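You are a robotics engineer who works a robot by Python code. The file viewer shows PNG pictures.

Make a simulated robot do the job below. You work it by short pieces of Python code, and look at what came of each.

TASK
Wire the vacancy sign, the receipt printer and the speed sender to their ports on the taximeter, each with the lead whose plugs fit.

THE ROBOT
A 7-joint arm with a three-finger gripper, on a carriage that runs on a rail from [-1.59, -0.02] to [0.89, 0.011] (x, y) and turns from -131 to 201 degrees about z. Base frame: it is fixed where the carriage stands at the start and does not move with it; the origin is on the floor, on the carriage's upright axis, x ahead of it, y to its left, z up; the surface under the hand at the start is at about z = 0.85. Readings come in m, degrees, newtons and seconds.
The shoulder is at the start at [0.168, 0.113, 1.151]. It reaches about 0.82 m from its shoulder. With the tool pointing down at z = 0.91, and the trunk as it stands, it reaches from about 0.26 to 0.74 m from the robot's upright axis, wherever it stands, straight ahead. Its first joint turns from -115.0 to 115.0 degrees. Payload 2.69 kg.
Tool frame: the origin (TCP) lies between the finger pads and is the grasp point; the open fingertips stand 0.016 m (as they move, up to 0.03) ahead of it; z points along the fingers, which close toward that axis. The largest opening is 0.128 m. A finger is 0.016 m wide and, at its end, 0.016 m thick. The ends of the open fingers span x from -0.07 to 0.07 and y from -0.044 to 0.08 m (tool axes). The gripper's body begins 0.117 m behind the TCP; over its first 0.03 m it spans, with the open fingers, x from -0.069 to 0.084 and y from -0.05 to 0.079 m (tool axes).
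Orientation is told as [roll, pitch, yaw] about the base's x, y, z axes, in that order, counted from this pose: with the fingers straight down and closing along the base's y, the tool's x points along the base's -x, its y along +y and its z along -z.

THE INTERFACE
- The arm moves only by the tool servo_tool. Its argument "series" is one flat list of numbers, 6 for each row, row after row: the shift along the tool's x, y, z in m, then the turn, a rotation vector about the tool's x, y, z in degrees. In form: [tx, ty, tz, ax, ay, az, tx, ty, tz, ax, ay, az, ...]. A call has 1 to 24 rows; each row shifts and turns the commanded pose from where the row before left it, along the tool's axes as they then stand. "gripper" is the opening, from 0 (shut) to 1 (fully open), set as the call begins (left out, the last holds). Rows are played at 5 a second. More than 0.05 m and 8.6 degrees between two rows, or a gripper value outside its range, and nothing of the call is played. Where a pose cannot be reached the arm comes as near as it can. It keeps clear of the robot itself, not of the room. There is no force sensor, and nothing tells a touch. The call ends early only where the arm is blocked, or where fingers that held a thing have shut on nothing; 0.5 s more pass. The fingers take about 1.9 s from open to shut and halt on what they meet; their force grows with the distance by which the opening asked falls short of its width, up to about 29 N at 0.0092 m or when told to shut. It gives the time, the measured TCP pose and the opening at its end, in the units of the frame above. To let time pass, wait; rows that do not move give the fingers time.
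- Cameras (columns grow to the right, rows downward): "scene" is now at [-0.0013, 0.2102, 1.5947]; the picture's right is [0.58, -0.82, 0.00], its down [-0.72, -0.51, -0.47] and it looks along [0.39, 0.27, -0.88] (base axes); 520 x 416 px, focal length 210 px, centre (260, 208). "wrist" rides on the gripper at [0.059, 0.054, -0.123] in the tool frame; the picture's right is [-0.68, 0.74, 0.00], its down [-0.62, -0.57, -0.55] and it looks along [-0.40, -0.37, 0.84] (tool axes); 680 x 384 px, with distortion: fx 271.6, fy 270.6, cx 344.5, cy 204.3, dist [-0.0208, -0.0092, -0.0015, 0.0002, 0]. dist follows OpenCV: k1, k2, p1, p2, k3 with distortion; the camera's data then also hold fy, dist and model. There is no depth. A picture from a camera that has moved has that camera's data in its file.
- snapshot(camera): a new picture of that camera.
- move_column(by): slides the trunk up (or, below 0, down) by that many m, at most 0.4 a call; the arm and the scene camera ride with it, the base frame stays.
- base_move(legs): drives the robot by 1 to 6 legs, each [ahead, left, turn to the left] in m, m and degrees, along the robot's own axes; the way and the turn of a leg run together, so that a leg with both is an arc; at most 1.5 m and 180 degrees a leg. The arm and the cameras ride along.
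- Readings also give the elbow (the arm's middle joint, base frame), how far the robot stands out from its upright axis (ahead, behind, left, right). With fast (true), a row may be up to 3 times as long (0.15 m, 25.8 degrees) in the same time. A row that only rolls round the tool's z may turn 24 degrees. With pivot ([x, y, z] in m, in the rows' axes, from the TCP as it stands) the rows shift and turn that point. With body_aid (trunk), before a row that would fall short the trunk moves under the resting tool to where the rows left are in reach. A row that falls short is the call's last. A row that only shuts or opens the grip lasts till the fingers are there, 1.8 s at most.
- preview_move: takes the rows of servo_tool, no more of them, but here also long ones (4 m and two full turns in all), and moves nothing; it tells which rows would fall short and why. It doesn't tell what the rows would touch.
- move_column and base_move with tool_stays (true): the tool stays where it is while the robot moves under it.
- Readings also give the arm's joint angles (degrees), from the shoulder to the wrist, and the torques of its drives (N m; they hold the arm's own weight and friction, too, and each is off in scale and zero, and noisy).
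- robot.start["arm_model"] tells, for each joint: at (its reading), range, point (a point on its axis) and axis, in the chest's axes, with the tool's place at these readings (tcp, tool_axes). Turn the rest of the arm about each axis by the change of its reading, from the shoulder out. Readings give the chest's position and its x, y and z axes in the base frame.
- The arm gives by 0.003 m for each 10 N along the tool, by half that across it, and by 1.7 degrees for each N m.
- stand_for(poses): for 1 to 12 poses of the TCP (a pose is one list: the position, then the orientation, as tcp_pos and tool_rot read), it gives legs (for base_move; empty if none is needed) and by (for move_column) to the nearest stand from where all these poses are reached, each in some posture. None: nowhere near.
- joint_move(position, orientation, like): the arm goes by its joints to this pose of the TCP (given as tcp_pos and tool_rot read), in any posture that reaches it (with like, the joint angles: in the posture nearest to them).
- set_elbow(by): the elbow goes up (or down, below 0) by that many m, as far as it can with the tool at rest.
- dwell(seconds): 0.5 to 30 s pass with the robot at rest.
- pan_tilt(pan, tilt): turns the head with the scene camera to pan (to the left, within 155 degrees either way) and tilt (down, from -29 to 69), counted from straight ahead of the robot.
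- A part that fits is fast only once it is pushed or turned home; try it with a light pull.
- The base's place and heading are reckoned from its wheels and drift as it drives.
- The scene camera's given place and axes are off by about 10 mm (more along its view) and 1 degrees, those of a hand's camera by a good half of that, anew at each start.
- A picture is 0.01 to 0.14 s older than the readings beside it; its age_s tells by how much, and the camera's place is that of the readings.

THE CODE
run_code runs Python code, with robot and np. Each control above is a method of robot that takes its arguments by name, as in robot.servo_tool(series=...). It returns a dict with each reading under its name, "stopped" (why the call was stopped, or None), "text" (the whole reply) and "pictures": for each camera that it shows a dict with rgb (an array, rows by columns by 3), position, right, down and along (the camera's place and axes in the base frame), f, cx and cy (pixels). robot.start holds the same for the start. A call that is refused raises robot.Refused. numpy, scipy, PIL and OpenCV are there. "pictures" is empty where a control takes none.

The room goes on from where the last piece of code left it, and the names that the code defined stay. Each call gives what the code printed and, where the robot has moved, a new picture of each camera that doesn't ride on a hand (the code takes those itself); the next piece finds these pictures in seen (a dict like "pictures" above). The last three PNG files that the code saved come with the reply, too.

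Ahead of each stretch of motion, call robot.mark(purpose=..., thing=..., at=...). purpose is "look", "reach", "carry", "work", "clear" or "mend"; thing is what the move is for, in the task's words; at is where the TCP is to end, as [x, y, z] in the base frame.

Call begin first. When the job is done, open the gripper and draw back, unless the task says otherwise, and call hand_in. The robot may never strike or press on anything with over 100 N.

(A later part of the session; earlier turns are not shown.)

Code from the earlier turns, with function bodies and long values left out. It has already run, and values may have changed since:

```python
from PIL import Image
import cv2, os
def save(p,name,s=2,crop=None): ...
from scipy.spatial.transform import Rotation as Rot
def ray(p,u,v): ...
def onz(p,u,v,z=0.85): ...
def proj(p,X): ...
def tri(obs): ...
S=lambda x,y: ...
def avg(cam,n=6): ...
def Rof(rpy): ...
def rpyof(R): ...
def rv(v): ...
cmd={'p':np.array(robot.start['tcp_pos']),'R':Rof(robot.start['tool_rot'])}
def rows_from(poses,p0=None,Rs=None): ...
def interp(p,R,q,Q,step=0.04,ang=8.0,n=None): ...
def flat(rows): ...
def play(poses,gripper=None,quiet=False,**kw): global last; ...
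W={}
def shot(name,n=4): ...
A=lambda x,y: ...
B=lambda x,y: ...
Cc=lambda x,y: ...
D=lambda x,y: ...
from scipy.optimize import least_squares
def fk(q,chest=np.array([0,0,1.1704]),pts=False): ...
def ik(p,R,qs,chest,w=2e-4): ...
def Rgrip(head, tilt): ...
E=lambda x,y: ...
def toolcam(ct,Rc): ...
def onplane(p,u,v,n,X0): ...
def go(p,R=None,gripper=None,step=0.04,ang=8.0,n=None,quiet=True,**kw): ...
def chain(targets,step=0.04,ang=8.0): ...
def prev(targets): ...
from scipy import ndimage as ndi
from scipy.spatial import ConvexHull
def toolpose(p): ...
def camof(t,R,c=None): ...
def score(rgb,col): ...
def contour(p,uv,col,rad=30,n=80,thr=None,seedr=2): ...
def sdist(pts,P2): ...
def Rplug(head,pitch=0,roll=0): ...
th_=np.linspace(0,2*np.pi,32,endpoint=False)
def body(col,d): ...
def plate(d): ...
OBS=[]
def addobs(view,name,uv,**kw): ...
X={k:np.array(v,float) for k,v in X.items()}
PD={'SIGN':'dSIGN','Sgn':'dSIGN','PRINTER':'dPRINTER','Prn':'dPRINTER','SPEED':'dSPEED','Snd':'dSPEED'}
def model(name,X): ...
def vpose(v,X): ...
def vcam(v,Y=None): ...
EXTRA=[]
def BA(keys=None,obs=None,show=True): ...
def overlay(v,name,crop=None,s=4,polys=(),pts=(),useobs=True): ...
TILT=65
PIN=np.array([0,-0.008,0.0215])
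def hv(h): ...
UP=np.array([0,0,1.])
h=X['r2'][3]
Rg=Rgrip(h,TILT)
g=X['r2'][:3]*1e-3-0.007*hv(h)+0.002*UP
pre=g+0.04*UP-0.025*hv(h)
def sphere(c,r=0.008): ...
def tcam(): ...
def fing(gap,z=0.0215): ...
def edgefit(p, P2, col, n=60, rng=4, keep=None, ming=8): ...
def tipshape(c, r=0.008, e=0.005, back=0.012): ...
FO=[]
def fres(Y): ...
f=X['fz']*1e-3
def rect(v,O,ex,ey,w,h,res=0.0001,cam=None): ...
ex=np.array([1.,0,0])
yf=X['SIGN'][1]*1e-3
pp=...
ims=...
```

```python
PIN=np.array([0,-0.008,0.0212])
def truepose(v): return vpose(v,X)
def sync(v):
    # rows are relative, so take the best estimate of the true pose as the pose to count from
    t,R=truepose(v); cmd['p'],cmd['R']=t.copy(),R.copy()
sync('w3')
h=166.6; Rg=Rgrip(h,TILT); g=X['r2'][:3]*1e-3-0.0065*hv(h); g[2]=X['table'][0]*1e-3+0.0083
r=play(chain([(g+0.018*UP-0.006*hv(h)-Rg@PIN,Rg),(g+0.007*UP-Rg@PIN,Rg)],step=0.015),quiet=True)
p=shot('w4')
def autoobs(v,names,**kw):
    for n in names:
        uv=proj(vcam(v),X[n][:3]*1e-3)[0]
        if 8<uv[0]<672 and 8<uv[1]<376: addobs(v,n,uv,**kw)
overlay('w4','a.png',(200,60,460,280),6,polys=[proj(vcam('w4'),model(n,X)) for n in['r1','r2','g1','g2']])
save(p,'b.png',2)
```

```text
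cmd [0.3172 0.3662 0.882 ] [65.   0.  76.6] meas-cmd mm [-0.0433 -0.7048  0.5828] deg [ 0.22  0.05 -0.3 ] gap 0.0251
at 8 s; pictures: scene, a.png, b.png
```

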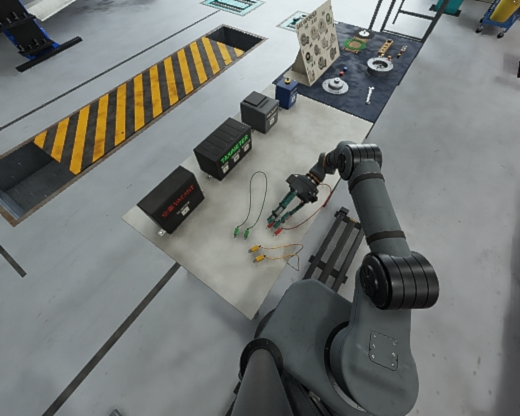

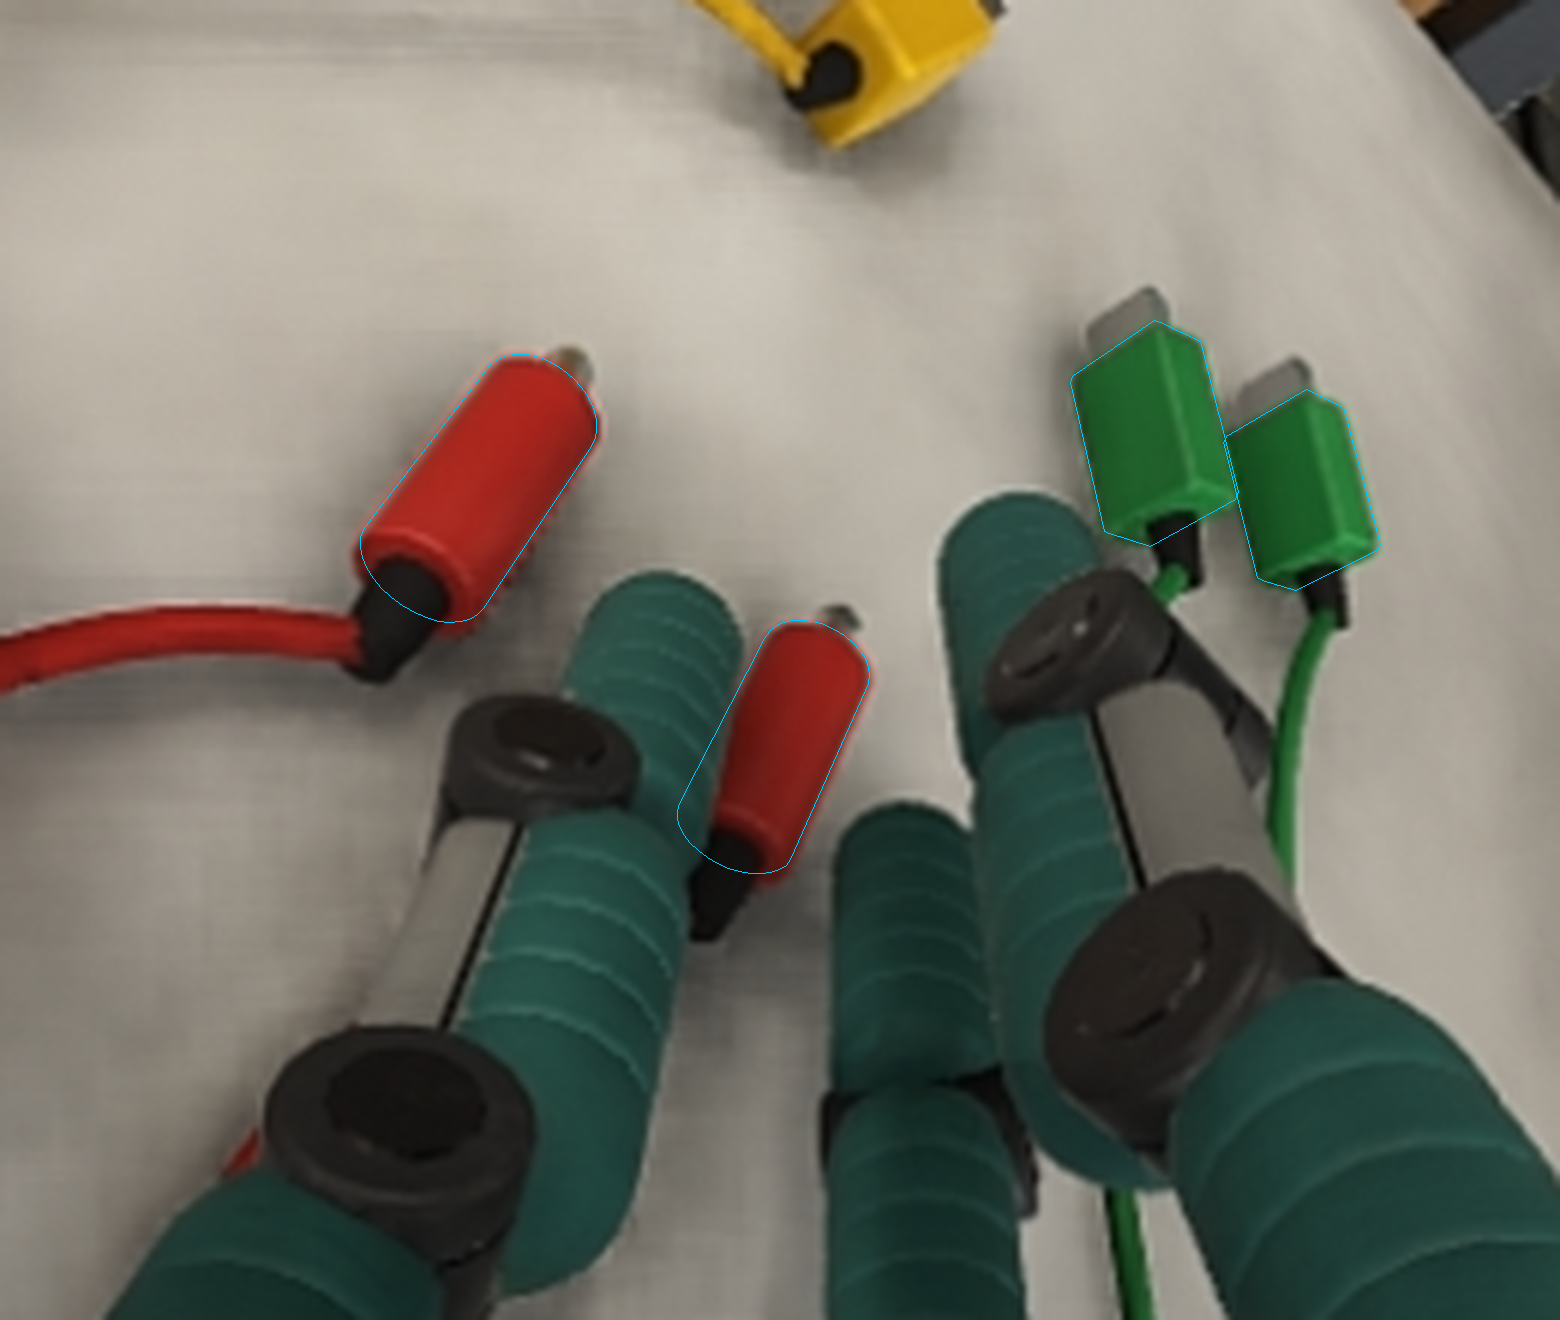

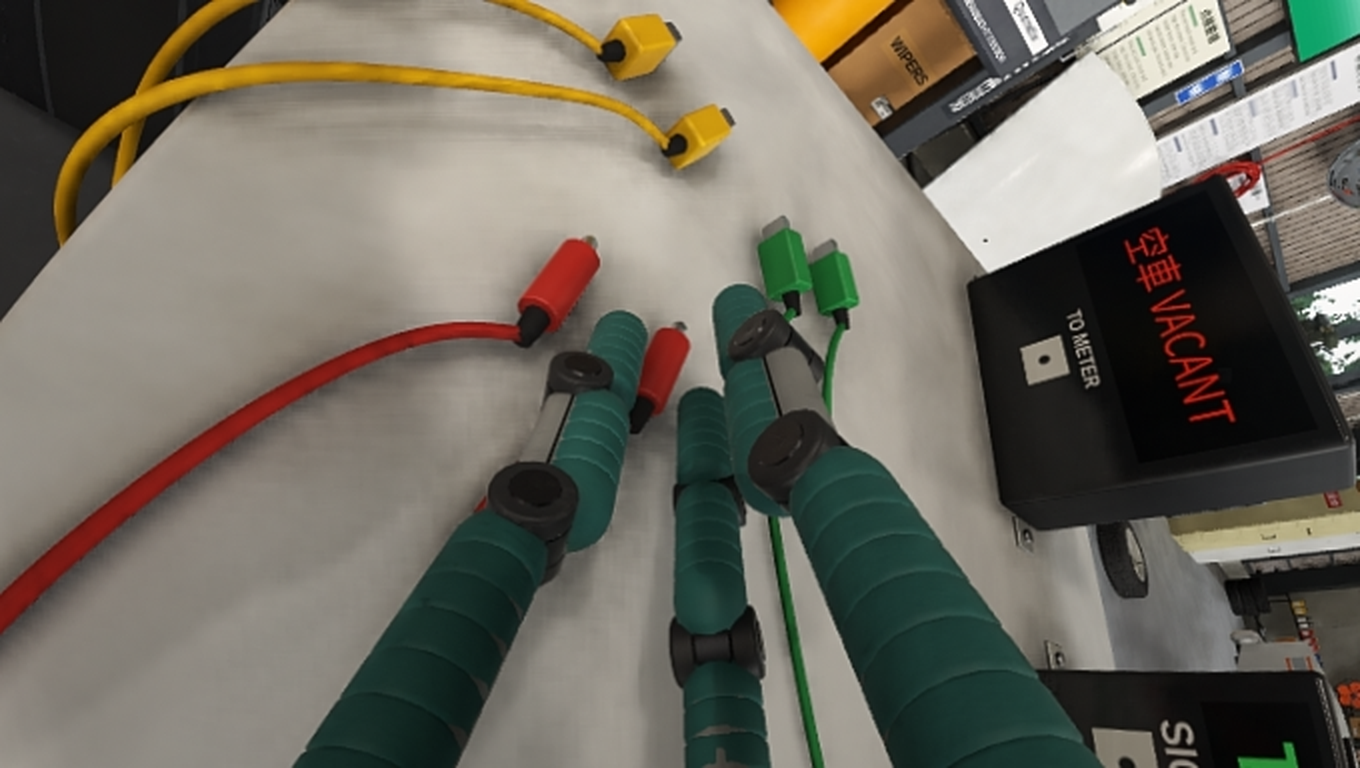

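```python
autoobs('w4',['r1','r2','y1','y2','Sgn'],rad=36); addobs('w4','SIGN',(556,372),rad=36)
BA(show=False)
for k in['r1','r2','dr','table','cal','v_w4','SIGN','Sgn','face']: print(k,X[k].round(2))
sync('w4')
h=(X['r2'][3]+166.6)/2; Rg=Rgrip(h,TILT); g=X['r2'][:3]*1e-3-0.0065*hv(h); g[2]=X['table'][0]*1e-3+0.0083
print('move',(g-Rg@PIN-cmd['p'])*1000)
r=go(g-Rg@PIN,Rg,gripper=0.0188/0.128,n=2)
def grip(gv): return play([(cmd['p'],cmd['R'])],gripper=gv,quiet=True)
r=grip(0)
p=shot('w5'); print(r['text'])
overlay('w5','a.png',(200,60,460,280),6,polys=[proj(vcam('w5'),model(n,X)) for n in['r1','r2','g1','g2']]+[proj(tcam(),tipshape(c,.0079,.0063)) for c in fing(p['gap'],0.0212)])
```

```text
r1 [286.38 332.14 857.23 166.91  -2.31]
r2 [295.24 371.47 857.84 166.54  -0.77]
dr [26.34 12.75 13.  ]
table [850.93]
cal [-2.95 -2.03  0.47 -0.07 -0.22  0.55]
v_w4 [-0.2   0.06 -0.23  0.01  0.04 -0.  ]
SIGN [388.61 667.68 894.3 ]
Sgn [141.5  664.36 895.11]
face [90.66]
move [-0.3279  0.6127 -6.0989]
cmd [0.317  0.3663 0.8754] [65.      0.     76.5709] meas-cmd mm [ 0.9394 -0.4852  1.7617] deg [-0.12 -0.07  0.23] gap 0.0184
cmd [0.317  0.3663 0.8754] [65.      0.     76.5709] meas-cmd mm [ 1.2394 -0.6852  1.4617] deg [0.02 0.1  0.23] gap 0.015
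time_s: 13.5
tcp_pos: [0.3182, 0.3656, 0.8769]
tool_rot: [65.1, 0.0, 76.8]
finger_gap: 0.015
joint angles: [-14.6, -22.6, 82.8, 64.8, 10.8, 105.9, -99.1]
joint torques: [-0.45, -0.13, -16.02, -2.77, 0.63, 1.29, -0.01]
elbow: [0.4417, 0.2157, 1.1729]
joints allow a turn about the tool's z of: [280.0, -80.0]
trunk travel left (down, up): [-0.788, 0.202]
robot x, y, heading: [0.0041, 0.0003, -0.2]
stands out: [1.101, 1.801, 0.409, 0.219]
chest position: [-0.0001, 0.0001, 1.1704]
chest axes: [[1.0, 0.0, 0.0001], [0.0, 1.0, 0.0001], [-0.0001, -0.0001, 1.0]]
head pan, tilt: [35.2, 61.7]
at 17 s; pictures: scene, a.png
```

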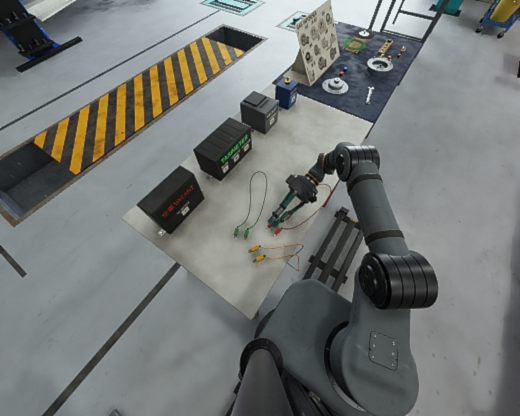

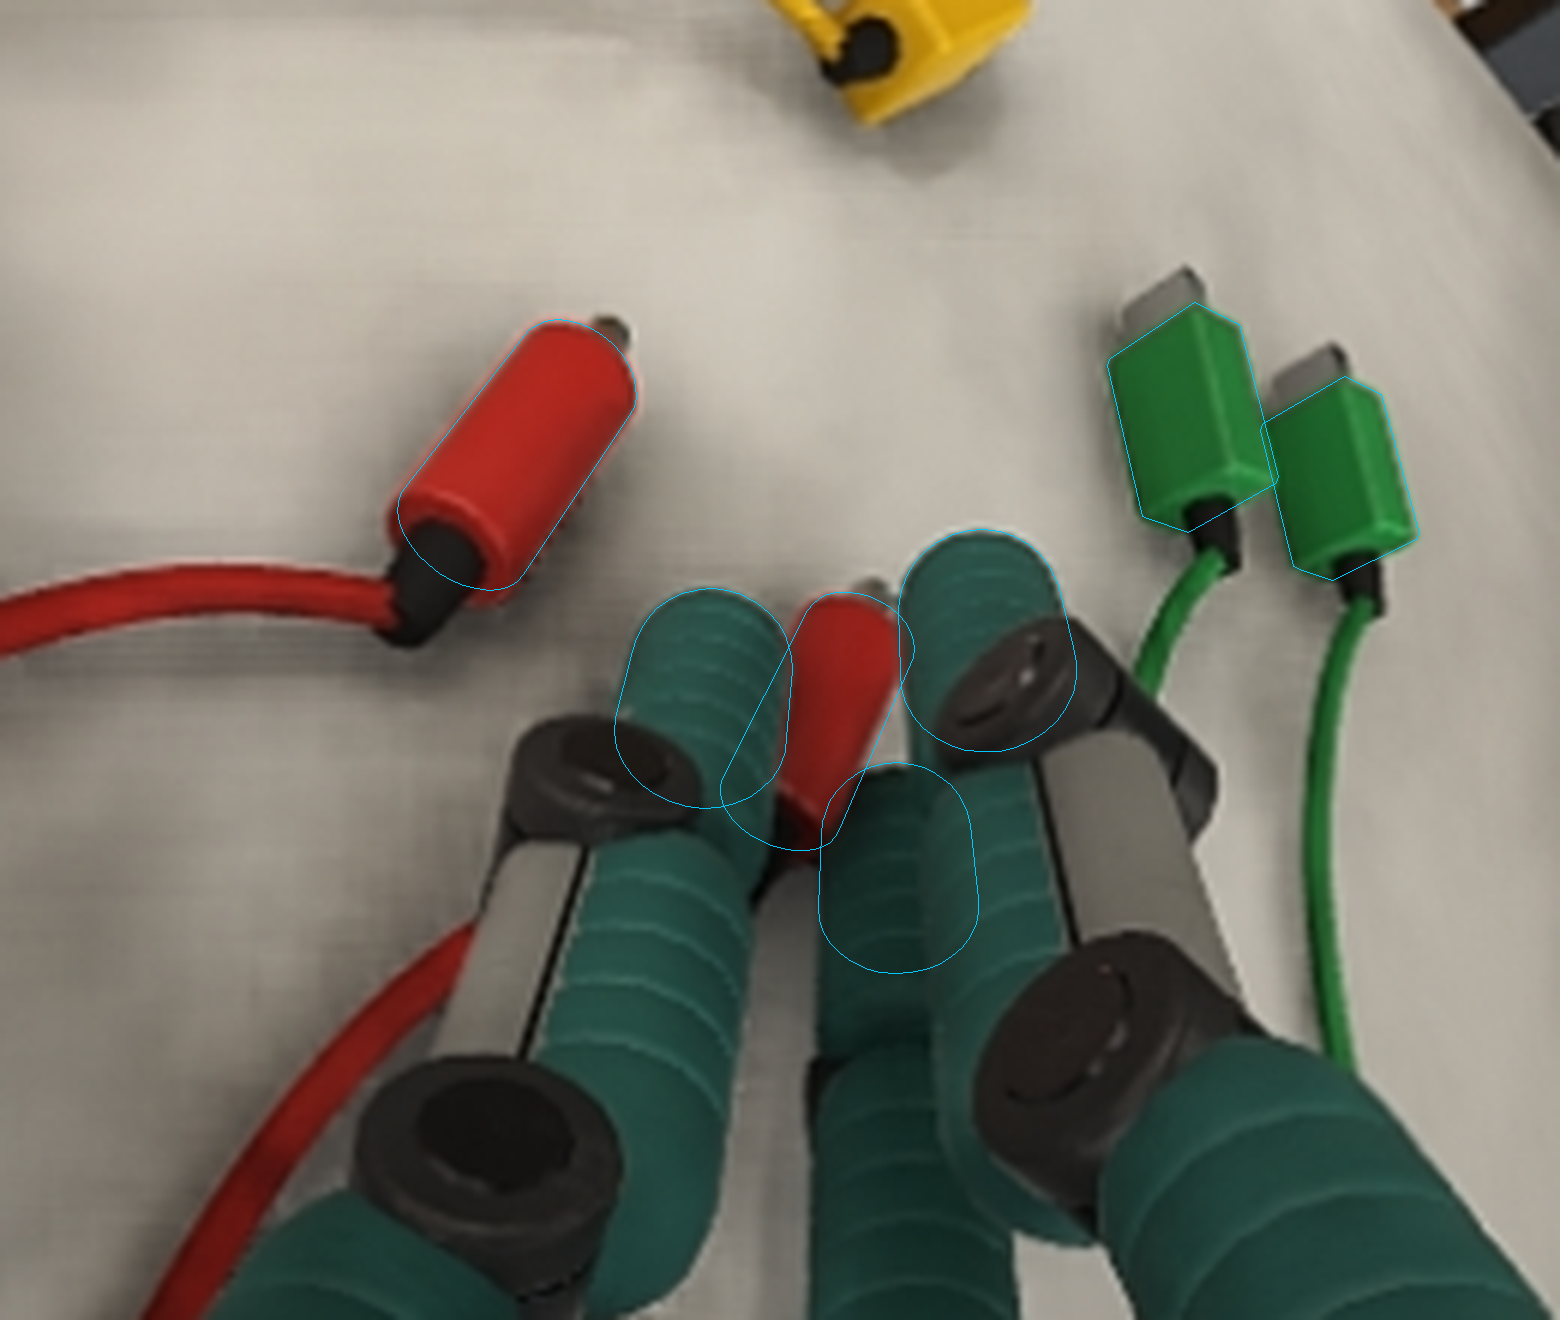

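```python
robot.mark(purpose='carry',thing='red lead, first plug, to the SIGN port of the taximeter',at=[0.389,0.61,0.912])
r=play(chain([(cmd['p']+0.012*UP,Rg),(cmd['p']+[0.003,0.01,0.045],Rgrip(160,TILT))],step=0.02),quiet=True)
p=shot('w6'); save(p,'a.png',6,(200,60,460,280)); save(p,'b.png',2)
```

```text
cmd [0.32   0.3763 0.9204] [65.  0. 70.] meas-cmd mm [1.7394 2.8148 2.8617] deg [-0.28  0.1   0.5 ] gap 0.015
at 21 s; pictures: scene, a.png, b.png
```

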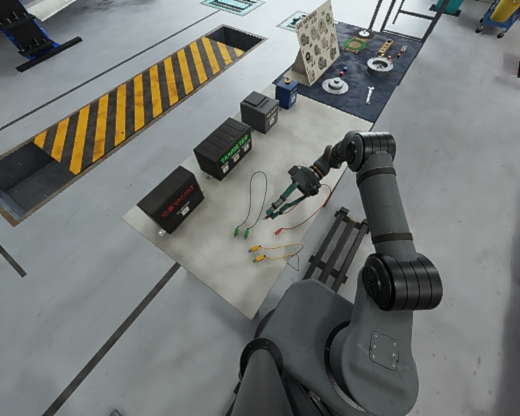

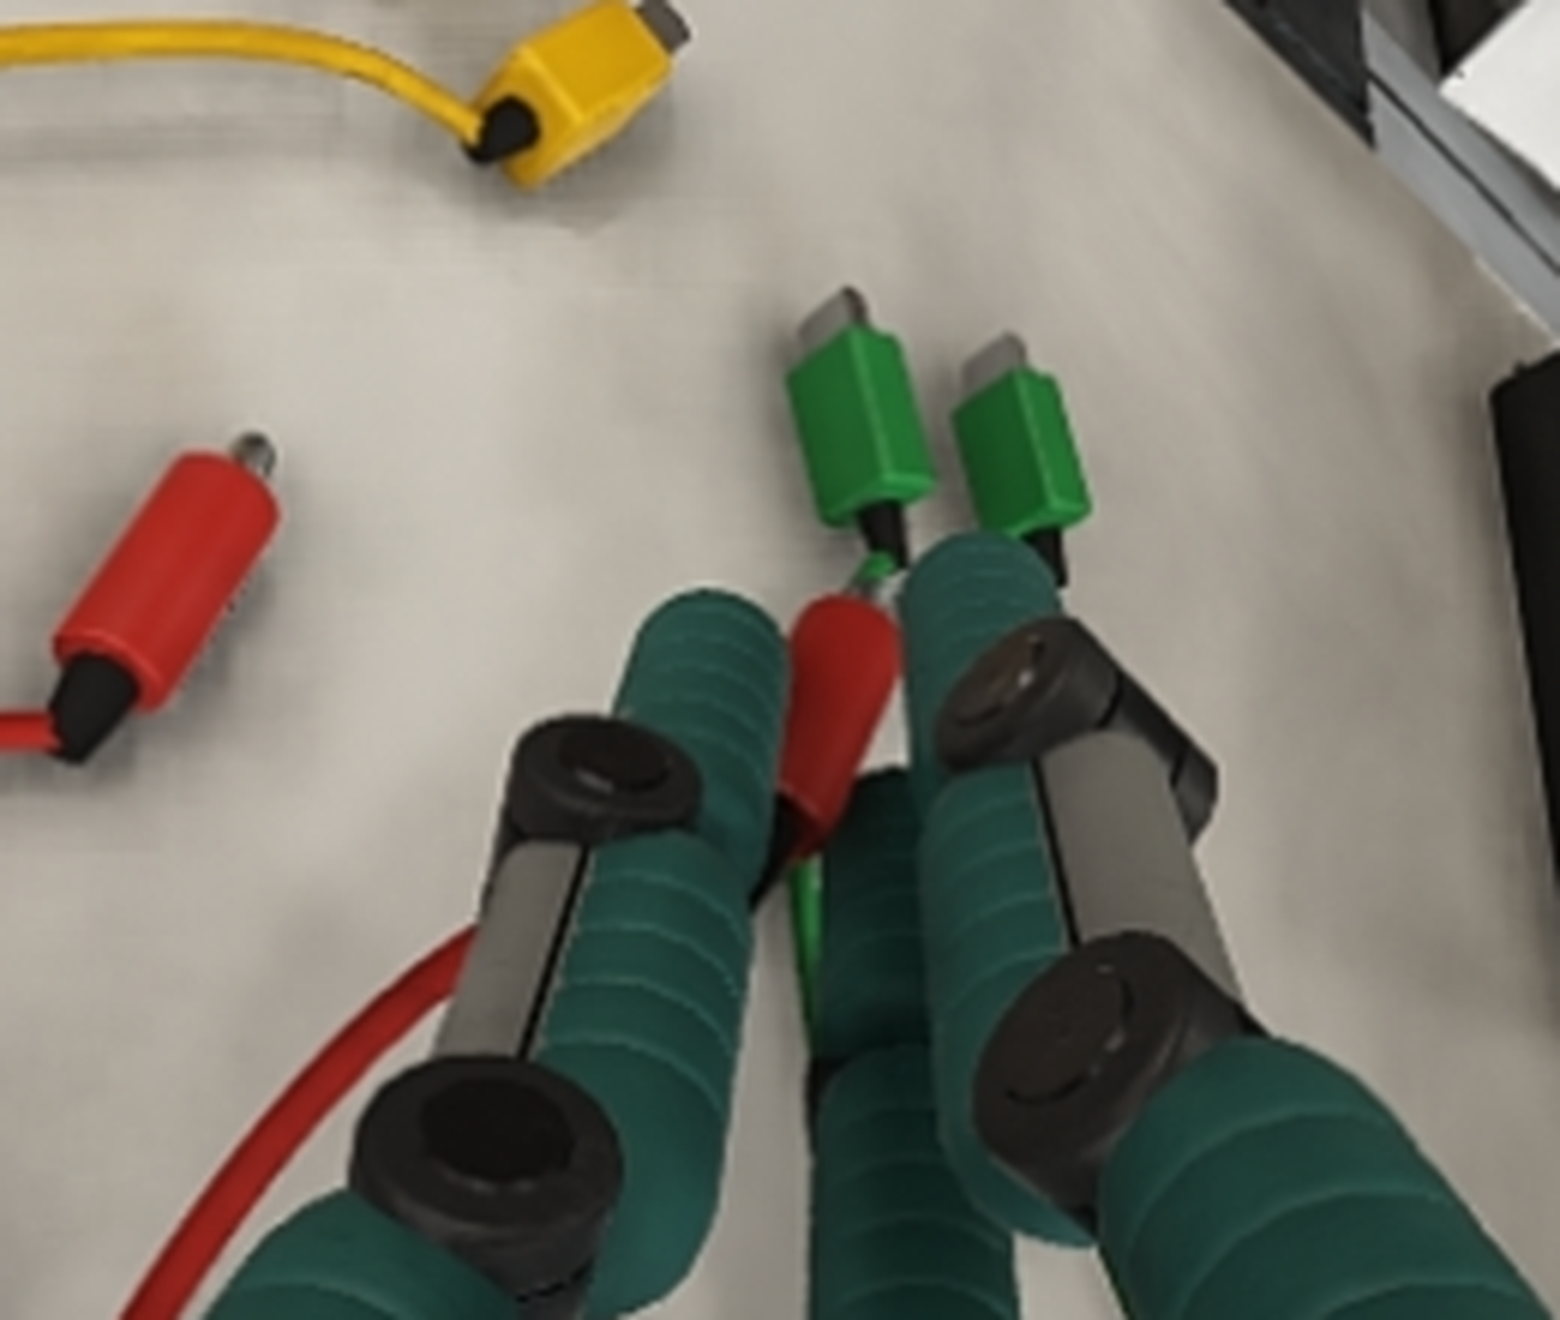

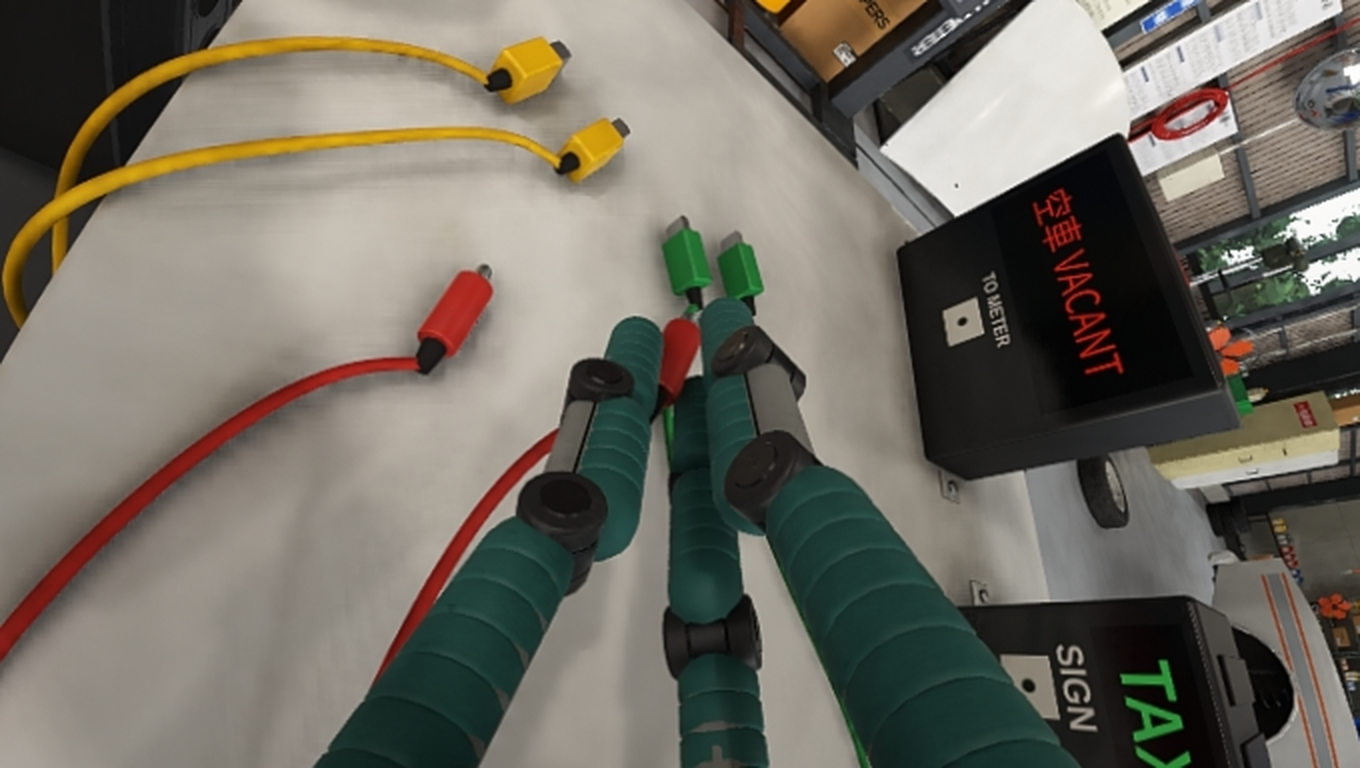

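```python
autoobs('w5',['r1','y1','y2','Sgn'],rad=36); autoobs('w6',['y1','y2','g1','g2','Sgn','SIGN'],rad=36); addobs('w5','SIGN',(560,372),rad=36)
BA()
def along(v,name,uv):
    o,d=ray(vcam(v),*uv); c=X[name][:3]*1e-3; a=Rplug(*X[name][3:])[:,0]
    s=np.linalg.lstsq(np.stack([a,-d],1),o-c,rcond=None)[0]; return round(s[0]*1000,1)
F=lambda x,y:(235+x/8,5+y/8)
print([ (n,along('w2',n,F(*a))) for n,a in [('r1',(388,871)),('r2',(602,1108)),('r1',(120,1123)),('y1',(950,85)),('y2',(1075,405)),('g1',(1143,790)),('g2',(1372,863))]])
def nominal(tilt):  # plug axes in the tool frame
    return Rgrip(0,tilt).T
def inhand(v,col,c0,R0_,dims=None,sig=(1.0,.4,1.0,3,1.5,1.5),extra=None):
    p=W[v]; dims=X['d'+col] if dims is None else dims; Bd=body(col,dims); tc=tcam()
    def pose(x): return c0+R0_@x[:3]*1e-3,R0_@rv(x[3:])
    x=np.zeros(6); rgb=p['rgb'].astype(float)
    def keep(a,nn):
        o=(a+nn*2.5).astype(int); i=(a-nn*2.5).astype(int); oc=rgb[o[1],o[0]]; ic=rgb[i[1],i[0]]
        return score(ic,col)>25 and abs(score(oc,'f'))<14 and score(oc,col)<25
    for it in range(3):
        c,R=pose(x); pts=edgefit(p,proj(tc,c+Bd@R.T),col,n=150,rng=3,keep=keep,ming=10)
        def f(x):
            c,R=pose(x); d=sdist(pts,proj(tc,c+Bd@R.T)); e=[] if extra is None else extra(c,R)
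            return np.r_[d/(1+(d/.5)**2)**.25/0.7,x/np.array(sig),e]
        s=least_squares(f,x,diff_step=None); x=s.x
    print('inhand d',x.round(2),'+-',np.sqrt(np.diag(np.linalg.inv(s.jac.T@s.jac))).round(2),len(pts)); c,R=pose(x)
    return c,R,pts,proj(tc,c+Bd@R.T)
t,R=truepose('w5'); c0=R.T@(X['r2'][:3]*1e-3-t); Rp0=R.T@Rplug(*X['r2'][3:]); print(c0,nominal(65).T@(c0-PIN),np.degrees(Rot.from_matrix(nominal(65).T@Rp0).as_rotvec()))
print('finger centre height',(t+R@fing(0.015,0.0212)[1])[2]*1000-X['table'])
c0[0]=0
Hc,HR,pts,poly=inhand('w6','r',c0,Rp0); print(Hc,nominal(65).T@(Hc-PIN),np.degrees(Rot.from_matrix(nominal(65).T@HR).as_rotvec()))
def tipm(col,L=None):
    L0=X['d'+col][0]/2e3
    if col=='r': return np.array([[x,r*np.cos(t),r*np.sin(t)] for x,r in[(L0,.00275),(L0+.009,.00275),(L0+.0105,.0018)] for t in th_])
overlay('w6','a.png',(300,130,400,220),12,polys=[poly,proj(tcam(),Hc+tipm('r')@HR.T)],pts=[pts],useobs=False)
```

```text
y1 [162.03 329.76 859.36 151.56   0.11] +- [0.41 0.33 0.38 0.42 0.79]
y2 [181.28 365.4  859.21 150.9   -0.38] +- [0.41 0.3  0.38 0.41 1.05]
r1 [286.19 332.16 857.13 166.89  -2.68] +- [0.54 0.25 0.41 0.34 1.2 ]
r2 [295.09 371.44 857.76 166.6   -0.72] +- [0.56 0.26 0.41 0.73 1.41]
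g1 [209.91 425.28 859.24 202.56  -0.58] +- [0.42 0.32 0.37 0.86 0.98]
g2 [194.4  462.51 859.32 202.16  -0.42] +- [0.42 0.39 0.38 0.94 0.97]
SIGN [388.22 667.22 894.42] +- [0.83 0.87 0.44]
Sgn [141.67 663.54 895.35] +- [0.58 1.04 0.52]
dr [26.38 12.67 13.  ] +- [ 0.31  0.09 30.  ]
dy [26.36 13.32 16.82] +- [0.29 0.1  0.24]
dg [27.33 11.57 17.66] +- [0.24 0.19 0.24]
dSIGN [32.49 26.31] +- [0.13 0.1 ]
face [90.7] +- [0.25]
cal [-2.9  -2.    0.92 -0.1  -0.21  0.53] +- [0.21 0.23 0.92 0.07 0.07 0.07]
v_w0 [-0.12 -0.19 -0.23 -0.04  0.05 -0.06] +- [0.36 0.34 0.34 0.07 0.07 0.06]
v_w1 [-0.43 -0.22  0.1   0.06  0.01  0.04] +- [0.33 0.28 0.32 0.06 0.07 0.05]
v_w2 [ 0.62 -0.   -0.16 -0.02 -0.06  0.02] +- [0.27 0.22 0.26 0.06 0.06 0.04]
table [850.81] +- [0.39]
v_w3 [ 0.1   0.17  0.37  0.02  0.03 -0.02] +- [0.27 0.19 0.28 0.05 0.07 0.05]
fz [ 8.05 21.36  7.89  5.05] +- [0.69 0.71 0.09 1.24]
v_w4 [-0.15  0.04 -0.34  0.04  0.07  0.01] +- [0.24 0.19 0.24 0.05 0.05 0.04]
v_w5 [-0.28  0.16 -0.15 -0.06  0.    0.02] +- [0.25 0.19 0.25 0.05 0.05 0.04]
v_w6 [ 0.29  0.09  0.44  0.   -0.05 -0.04] +- [0.27 0.21 0.23 0.05 0.05 0.05]
[('w0', 'y1', 0.18), ('w0', 'y2', 0.22), ('w0', 'r1', 0.11), ('w0', 'r2', 0.16), ('w0', 'g1', 0.1), ('w0', 'g2', 0.31), ('w0', 'SIGN', 0.06), ('w1', 'y1', 0.26), ('w1', 'y2', 0.1), ('w1', 'r1', 0.1), ('w1', 'r2', 0.13), ('w1', 'g1', 0.26), ('w1', 'g2', 0.29), ('w1', 'SIGN', 0.07), ('w2', 'y1', 0.09), ('w2', 'y2', 0.16), ('w2', 'r1', 0.22), ('w2', 'r2', 0.15), ('w2', 'g1', 0.14), ('w2', 'g2', 0.1), ('w2', 'SIGN', 0.05), ('w2', 'Sgn', 0.06), ('w3', 'y1', 0.16), ('w3', 'y2', 0.17), ('w3', 'r1', 0.06), ('w3', 'g1', 0.15), ('w3', 'g2', 0.15), ('w3', 'Sgn', 0.09), ('w4', 'r1', 0.15), ('w4', 'r2', 0.27), ('w4', 'y1', 0.24), ('w4', 'y2', 0.7), ('w4', 'Sgn', 0.07), ('w4', 'SIGN',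 0.06), ('w5', 'r1', 0.12), ('w5', 'y1', 0.15), ('w5', 'y2', 0.44), ('w5', 'Sgn', 0.08), ('w6', 'y1', 0.15), ('w6', 'y2', 0.25), ('w6', 'g1', 0.16), ('w6', 'g2', 0.18), ('w6', 'Sgn', 0.1), ('w6', 'SIGN', 0.1), ('w5', 'SIGN', 0.06)]
[('r1', np.float64(23.7)), ('r2', np.float64(23.7)), ('r1', np.float64(-23.7)), ('y1', np.float64(28.8)), ('y2', np.float64(29.5)), ('g1', np.float64(22.8)), ('g2', np.float64(23.2))]
[-0.0003 -0.0064  0.0293] [ 0.008  -0.0003 -0.002 ] [-0.049   0.8248 -0.2355]
finger centre height [9.1131]
inhand d [-0.56  0.01 -0.46 -0.26 -0.24  0.29] +- [0.56 0.25 0.49 2.93 1.18 0.64] 73
[ 0.    -0.007  0.029] [ 0.0075  0.     -0.0024] [-0.3071  0.5894  0.0559]
at 21 s; pictures: a.png
```

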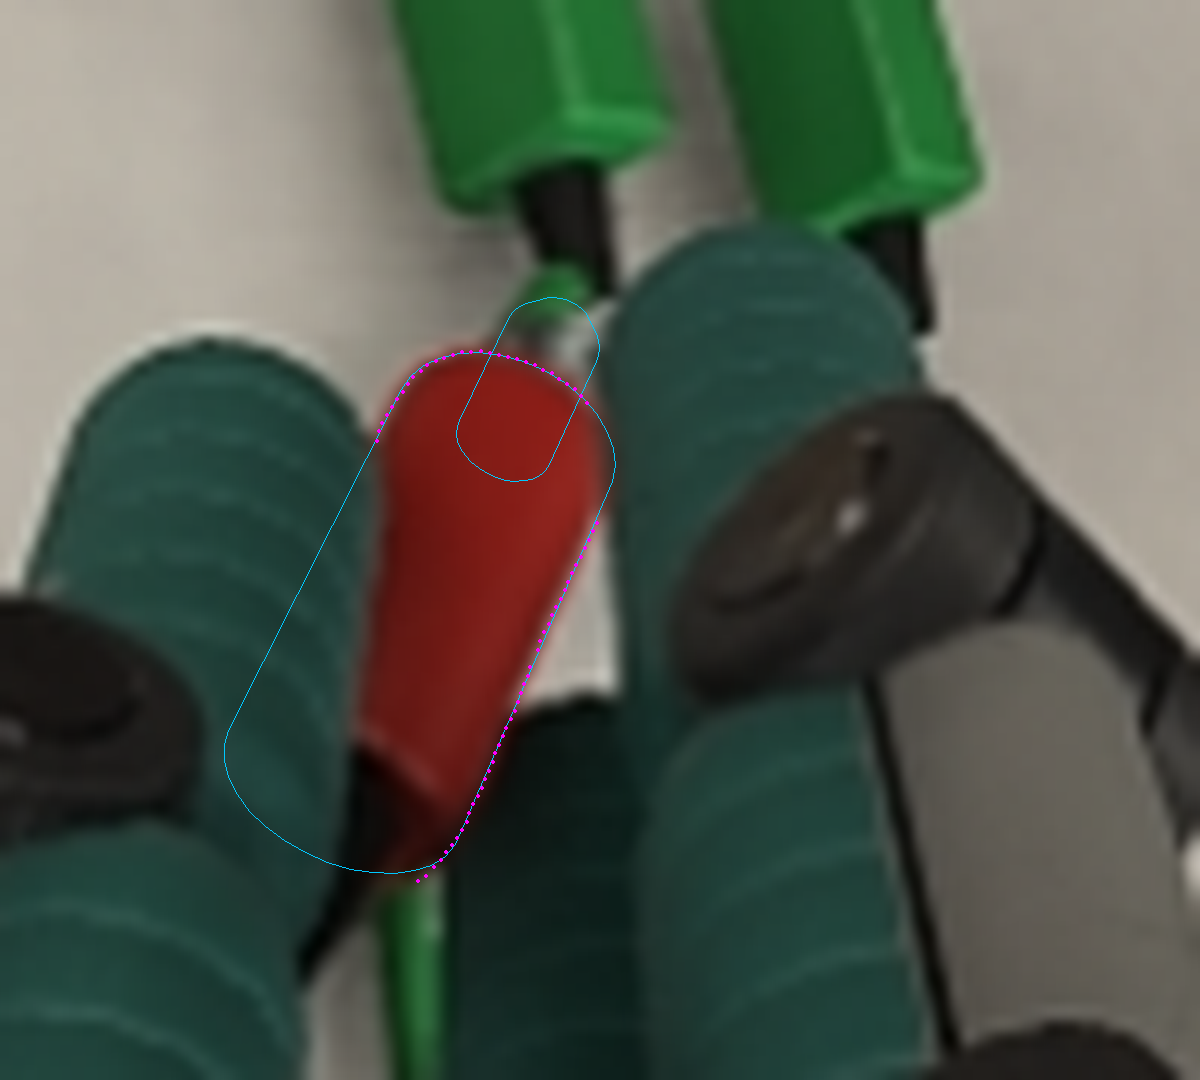

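```python
FACE=90.72; AXI=hv(FACE); SIDE=hv(FACE-90)
EXTRA.append((['face'],lambda Y:(Y['face']-FACE)/0.1))
TIPL={'r':0.0235,'g':0.0232,'y':0.029}
def port_pose(port,col,d,off=(0,0)):
    # tool pose with the plug's tip d in front of the port (d<0: inside)
    R=Rplug(FACE)@HR.T; c=X[port][:3]*1e-3-(TIPL[col]+d)*AXI+off[0]*SIDE+off[1]*UP
    return c-R@Hc,R
def smooth(targets,n):
    # flowing path through via poses, eased at both ends
    from scipy.interpolate import PchipInterpolator
    from scipy.spatial.transform import Slerp
    P=np.array([cmd['p']]+[np.array(t[0],float) for t in targets]); Rs=Rot.from_matrix(np.array([cmd['R']]+[t[1] for t in targets]))
    dl=np.maximum(np.linalg.norm(np.diff(P,axis=0),axis=1)/0.04,np.degrees((Rs[:-1].inv()*Rs[1:]).magnitude())/8)+1e-6; s=np.r_[0,np.cumsum(dl)]/dl.sum()
    while True:
        u=np.arange(1,n+1)/n; u=np.clip(0.55*u+0.45*(3*u*u-2*u**3),0,1)*s[-1]
        out=list(zip(PchipInterpolator(s,P)(u),Slerp(s,Rs)(u).as_matrix())); rr=np.array(rows_from(out))
        if np.linalg.norm(rr[:,:3],axis=1).max()<0.047 and np.linalg.norm(rr[:,3:],axis=1).max()<8.4: return out
        n+=1
def check(poses):
    ps=poses if len(poses)<=24 else [poses[i] for i in np.linspace(0,len(poses)-1,24).astype(int)]
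    t=robot.preview_move(series=flat(rows_from(ps)))['text']; print(t); return t.startswith('every row')
sync('w6')
p1,R1=port_pose('SIGN','r',0.022)
poses=smooth([([0.365,0.50,0.94],Rgrip(112,TILT)),(p1,R1)],14)
if check(poses):
    r=play(poses); p=shot('w7'); save(p,'b.png',2)
    overlay('w7','a.png',(280,100,430,220),9,polys=[proj(tcam(),Hc+body('r',X['dr'])@HR.T),proj(tcam(),Hc+tipm('r')@HR.T),proj(vcam('w7'),model('SIGN',X))],useobs=False)
```

```text
every row is in reach
time_s: 27.2
tcp_pos: [0.3885, 0.5967, 0.9133]
tool_rot: [65.7, 0.2, 0.5]
finger_gap: 0.015
joint angles: [-27.4, -27.2, 65.5, 109.8, 122.4, 72.9, -106.9]
joint torques: [-0.07, -0.31, -16.38, -2.94, 0.07, 1.61, -0.06]
elbow: [0.3594, 0.2974, 1.2586]
joints allow a turn about the tool's z of: [280.0, -70.0]
trunk travel left (down, up): [-0.788, 0.202]
robot x, y, heading: [0.0041, 0.0003, -0.2]
stands out: [1.101, 1.801, 0.632, 0.219]
chest position: [-0.0001, 0.0001, 1.1704]
chest axes: [[1.0, 0.0, 0.0001], [0.0, 1.0, 0.0001], [-0.0001, -0.0001, 1.0]]
head pan, tilt: [35.2, 61.7]
cmd [0.3892 0.5982 0.9128] [65.5892  0.3074  0.6657] meas-cmd mm [-0.6718 -1.5464  0.4978] deg [ 0.11 -0.11 -0.17] gap 0.015
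at 31 s; pictures: scene, b.png, a.png
```

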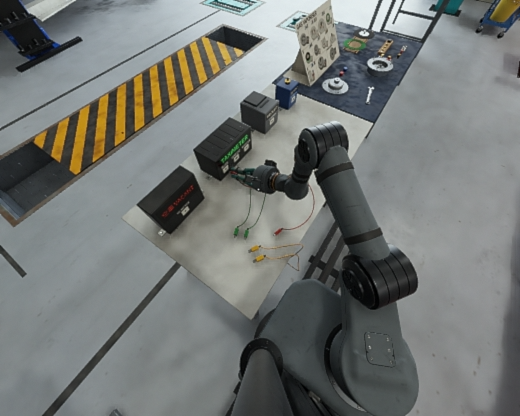

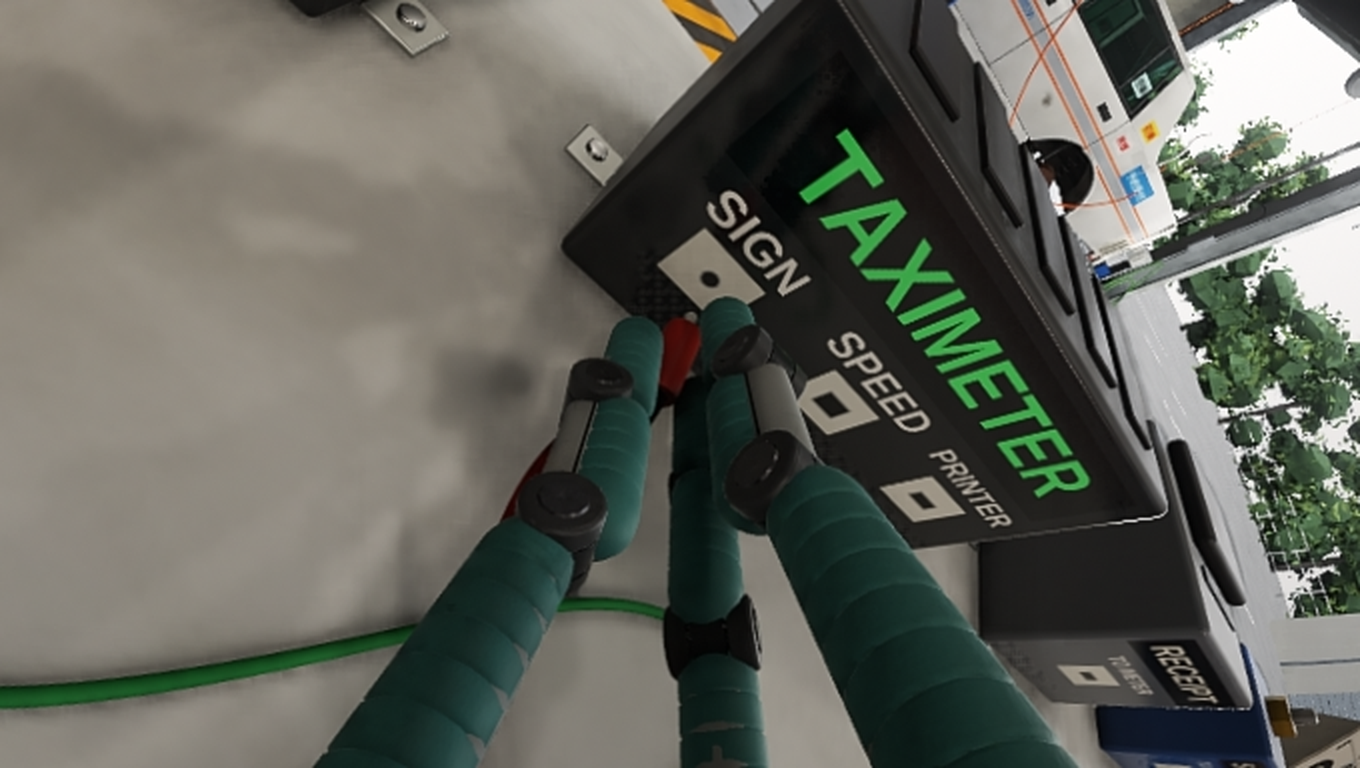

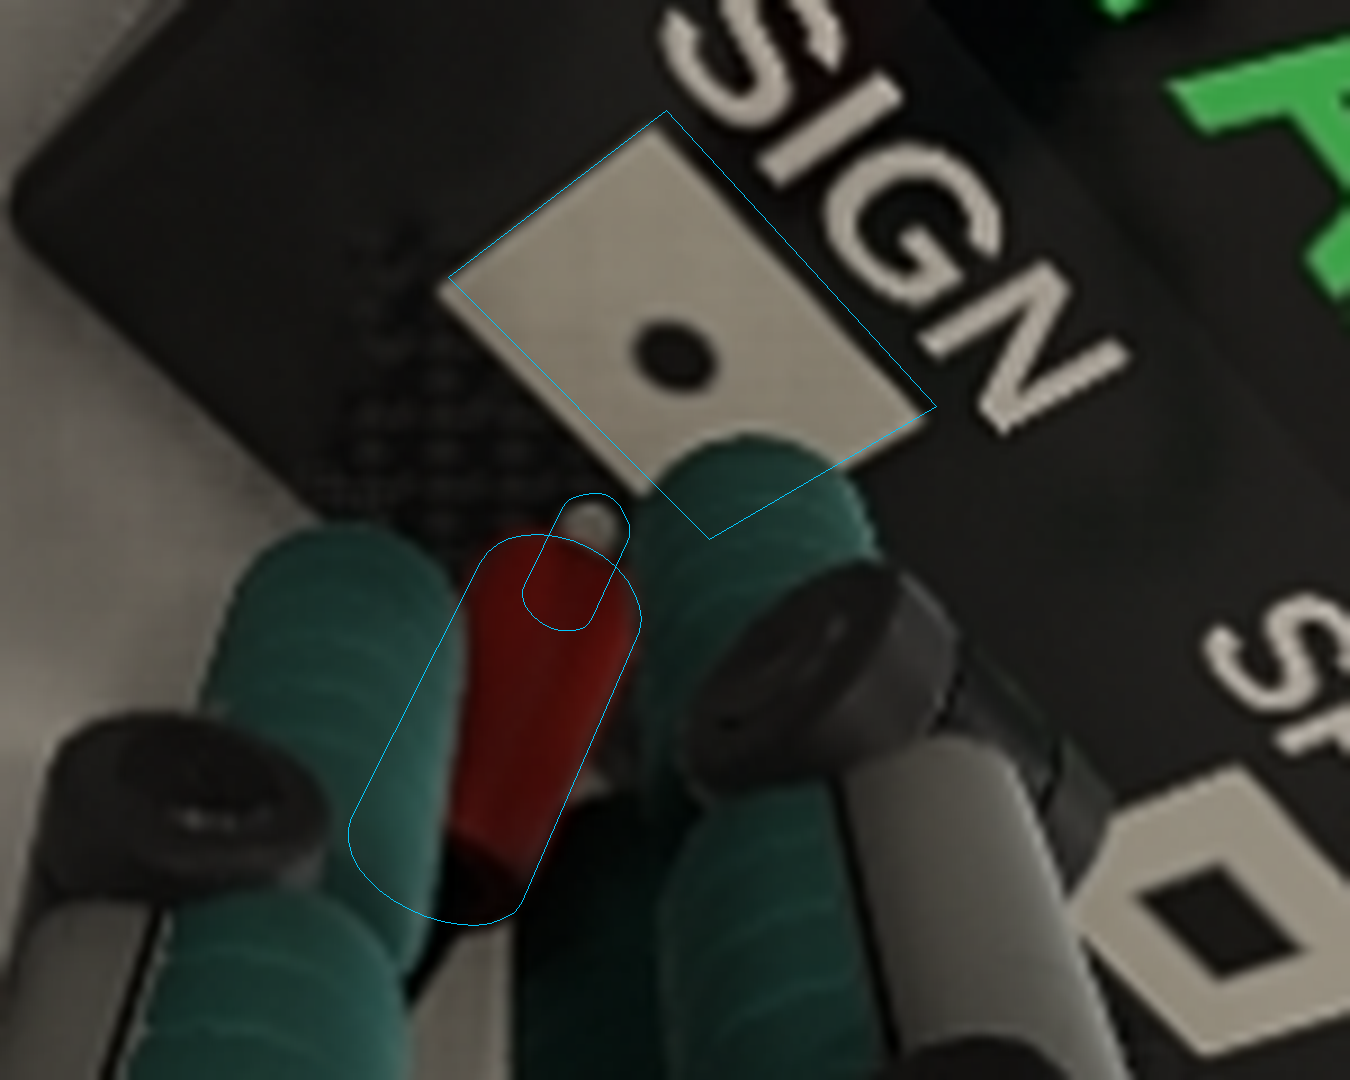

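```python
for k in PD: PD[k]='dSIGN'
X['SPEED']=np.array([463.,668,894]); X['PRINTER']=np.array([538.,669,894]); X['Prn']=np.array([753.,671.5,894])
def plateobs(v,n,uv=None,rad=36):
    uv=proj(vcam(v),X[n][:3]*1e-3)[0] if uv is None else np.array(uv)
    P=proj(vcam(v),model(n,X)); P=P+uv-proj(vcam(v),X[n][:3]*1e-3)[0]; rgb=W[v]['rgb'].astype(float)
    def keep(a,nn):
        o=(a+nn*4).astype(int); i=(a-nn*3).astype(int)
        if min(o.min(),i.min())<1 or max(o[0],i[0])>678 or max(o[1],i[1])>382: return False
        return score(rgb[o[1],o[0]],'f')<6 and score(rgb[i[1],i[0]],'f')<0 and np.linalg.norm(P-a,axis=1).min()>2
    for it in range(2):
        pts=edgefit(W[v],P,'w',n=80,rng=3.5 if it==0 else 1.5,keep=keep,ming=22)
        s=least_squares(lambda d:sdist(pts,P+d),[0,0],loss='cauchy',f_scale=.5); P=P+s.x
    OBS[:]=[o for o in OBS if not(o[0]==v and o[1]==n)]; OBS.append((v,n,pts))
for n,a in dict(SIGN=(710,279),SPEED=(831,405),PRINTER=(921,501),Prn=(1088,676)).items(): plateobs('w7',n,np.array(a)/2)
plateobs('w1','PRINTER',E(657,508)); plateobs('w1','Prn',E(1090,227)); plateobs('w2','SPEED'); plateobs('w1','Sgn')
EXTRA.append((['SIGN','SPEED','PRINTER','face'],lambda Y:np.array([[(Y[k]-Y['SIGN'])@hv(Y['face'][0]),(Y[k]-Y['SIGN'])[2]] for k in('SPEED','PRINTER')]).ravel()/0.1))
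BA()
def report(v,port,col):
    t,R=truepose(v); tip=t+R@(Hc+HR[:,0]*TIPL[col]); d=(tip-X[port][:3]*1e-3)*1000
    print('tip rel port: right %.2f up %.2f in %.2f'%(d@SIDE,d[2],d@AXI),'ang',np.degrees(Rot.from_matrix(Rplug(FACE).T@R@HR).as_rotvec()).round(2))
report('w7','SIGN','r')
c_,R_,pts,poly=inhand('w7','r',Hc,HR)
overlay('w7','a.png',(280,100,580,360),5,polys=[poly],pts=[pts])
ims=[rect('w7',X[n]*1e-3,SIDE,UP,.04,.034) for n in('SIGN','SPEED','PRINTER','Prn')]
Image.fromarray(np.hstack(ims)).save('b.png')
```

```text
y1 [162.12 329.89 859.42 151.57   0.01] +- [0.35 0.3  0.36 0.42 0.79]
y2 [181.34 365.28 859.33 150.87  -0.42] +- [0.34 0.28 0.36 0.4  1.06]
r1 [285.51 332.19 857.32 166.83  -2.94] +- [0.34 0.24 0.39 0.33 1.19]
r2 [294.47 371.25 857.94 166.6   -0.55] +- [0.34 0.25 0.39 0.71 1.4 ]
g1 [209.79 424.82 859.39 202.57  -0.56] +- [0.3  0.27 0.35 0.87 0.99]
g2 [194.37 461.87 859.41 202.11  -0.5 ] +- [0.31 0.29 0.36 0.94 0.97]
SIGN [387.16 665.48 894.51] +- [0.38 0.46 0.37]
Sgn [141.55 662.51 894.88] +- [0.39 0.6  0.44]
dr [26.39 12.6  13.  ] +- [ 0.3   0.09 30.  ]
dy [26.25 13.26 16.68] +- [0.28 0.09 0.24]
dg [27.21 11.51 17.55] +- [0.23 0.18 0.23]
dSIGN [32.32 26.22] +- [0.1  0.07]
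face [90.66] +- [0.07]
cal [-2.74 -1.75  2.7  -0.19 -0.24  0.52] +- [0.19 0.2  0.45 0.06 0.06 0.06]
v_w0 [ 0.01 -0.13 -0.44 -0.06  0.05 -0.07] +- [0.35 0.33 0.32 0.06 0.06 0.05]
v_w1 [-0.66 -0.21 -0.05  0.04  0.02  0.03] +- [0.3  0.27 0.31 0.06 0.05 0.05]
v_w2 [ 0.56 -0.08 -0.24 -0.   -0.02  0.03] +- [0.24 0.21 0.25 0.05 0.05 0.04]
table [851.] +- [0.37]
v_w3 [ 0.1   0.13  0.4   0.02  0.03 -0.02] +- [0.26 0.19 0.27 0.05 0.07 0.04]
fz [ 8.46 21.7   7.9   3.41] +- [0.65 0.68 0.09 0.97]
v_w4 [ 0.01 -0.02 -0.17  0.05  0.05  0.01] +- [0.23 0.19 0.22 0.04 0.05 0.04]
v_w5 [-0.13  0.11  0.05 -0.06 -0.02  0.01] +- [0.24 0.19 0.23 0.04 0.05 0.04]
v_w6 [ 0.42 -0.14  0.43  0.01 -0.06 -0.03] +- [0.26 0.19 0.22 0.05 0.05 0.05]
SPEED [462.51 666.35 894.51] +- [0.51 0.46 0.38]
PRINTER [537.94 667.19 894.48] +- [0.7  0.48 0.39]
Prn [749.81 668.1  895.75] +- [1.9  1.03 0.88]
v_w7 [-0.27  0.39  0.03  0.01  0.02  0.  ] +- [0.3  0.37 0.28 0.08 0.06 0.06]
[('w0', 'y1', 0.16), ('w0', 'y2', 0.23), ('w0', 'r1', 0.11), ('w0', 'r2', 0.17), ('w0', 'g1', 0.1), ('w0', 'g2', 0.32), ('w0', 'SIGN', 0.07), ('w1', 'y1', 0.26), ('w1', 'y2', 0.1), ('w1', 'r1', 0.1), ('w1', 'r2', 0.11), ('w1', 'g1', 0.24), ('w1', 'g2', 0.27), ('w1', 'SIGN', 0.06), ('w2', 'y1', 0.09), ('w2', 'y2', 0.17), ('w2', 'r1', 0.23), ('w2', 'r2', 0.15), ('w2', 'g1', 0.13), ('w2', 'g2', 0.1), ('w2', 'SIGN', 0.06), ('w2', 'Sgn', 0.06), ('w3', 'y1', 0.16), ('w3', 'y2', 0.17), ('w3', 'r1', 0.06), ('w3', 'g1', 0.15), ('w3', 'g2', 0.16), ('w3', 'Sgn', 0.09), ('w4', 'r1', 0.16), ('w4', 'r2', 0.26), ('w4', 'y1', 0.24), ('w4', 'y2', 0.72), ('w4', 'Sgn', 0.07), ('w4', 'SIGN', 0.06), ('w5', 'r1', 0.12), ('w5', 'y1', 0.14), ('w5', 'y2', 0.45), ('w5', 'Sgn', 0.08), ('w6', 'y1', 0.13), ('w6', 'y2', 0.27), ('w6', 'g1', 0.16), ('w6', 'g2', 0.18), ('w6',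 'Sgn', 0.1), ('w6', 'SIGN', 0.09), ('w5', 'SIGN', 0.06), ('w7', 'SIGN', 0.05), ('w7', 'SPEED', 0.07), ('w7', 'PRINTER', 0.06), ('w7', 'Prn', 0.04), ('w1', 'PRINTER', 0.09), ('w1', 'Prn', 0.07), ('w2', 'SPEED', 0.05), ('w1', 'Sgn', 0.08)]
tip rel port: right -0.38 up 0.73 in -22.14 ang [-0.02 -0.18 -0.15]
inhand d [0.74 0.28 0.1  0.29 0.27 0.69] +- [0.59 0.26 0.5  2.93 1.31 0.8 ] 72
at 31 s; pictures: a.png, b.png
```

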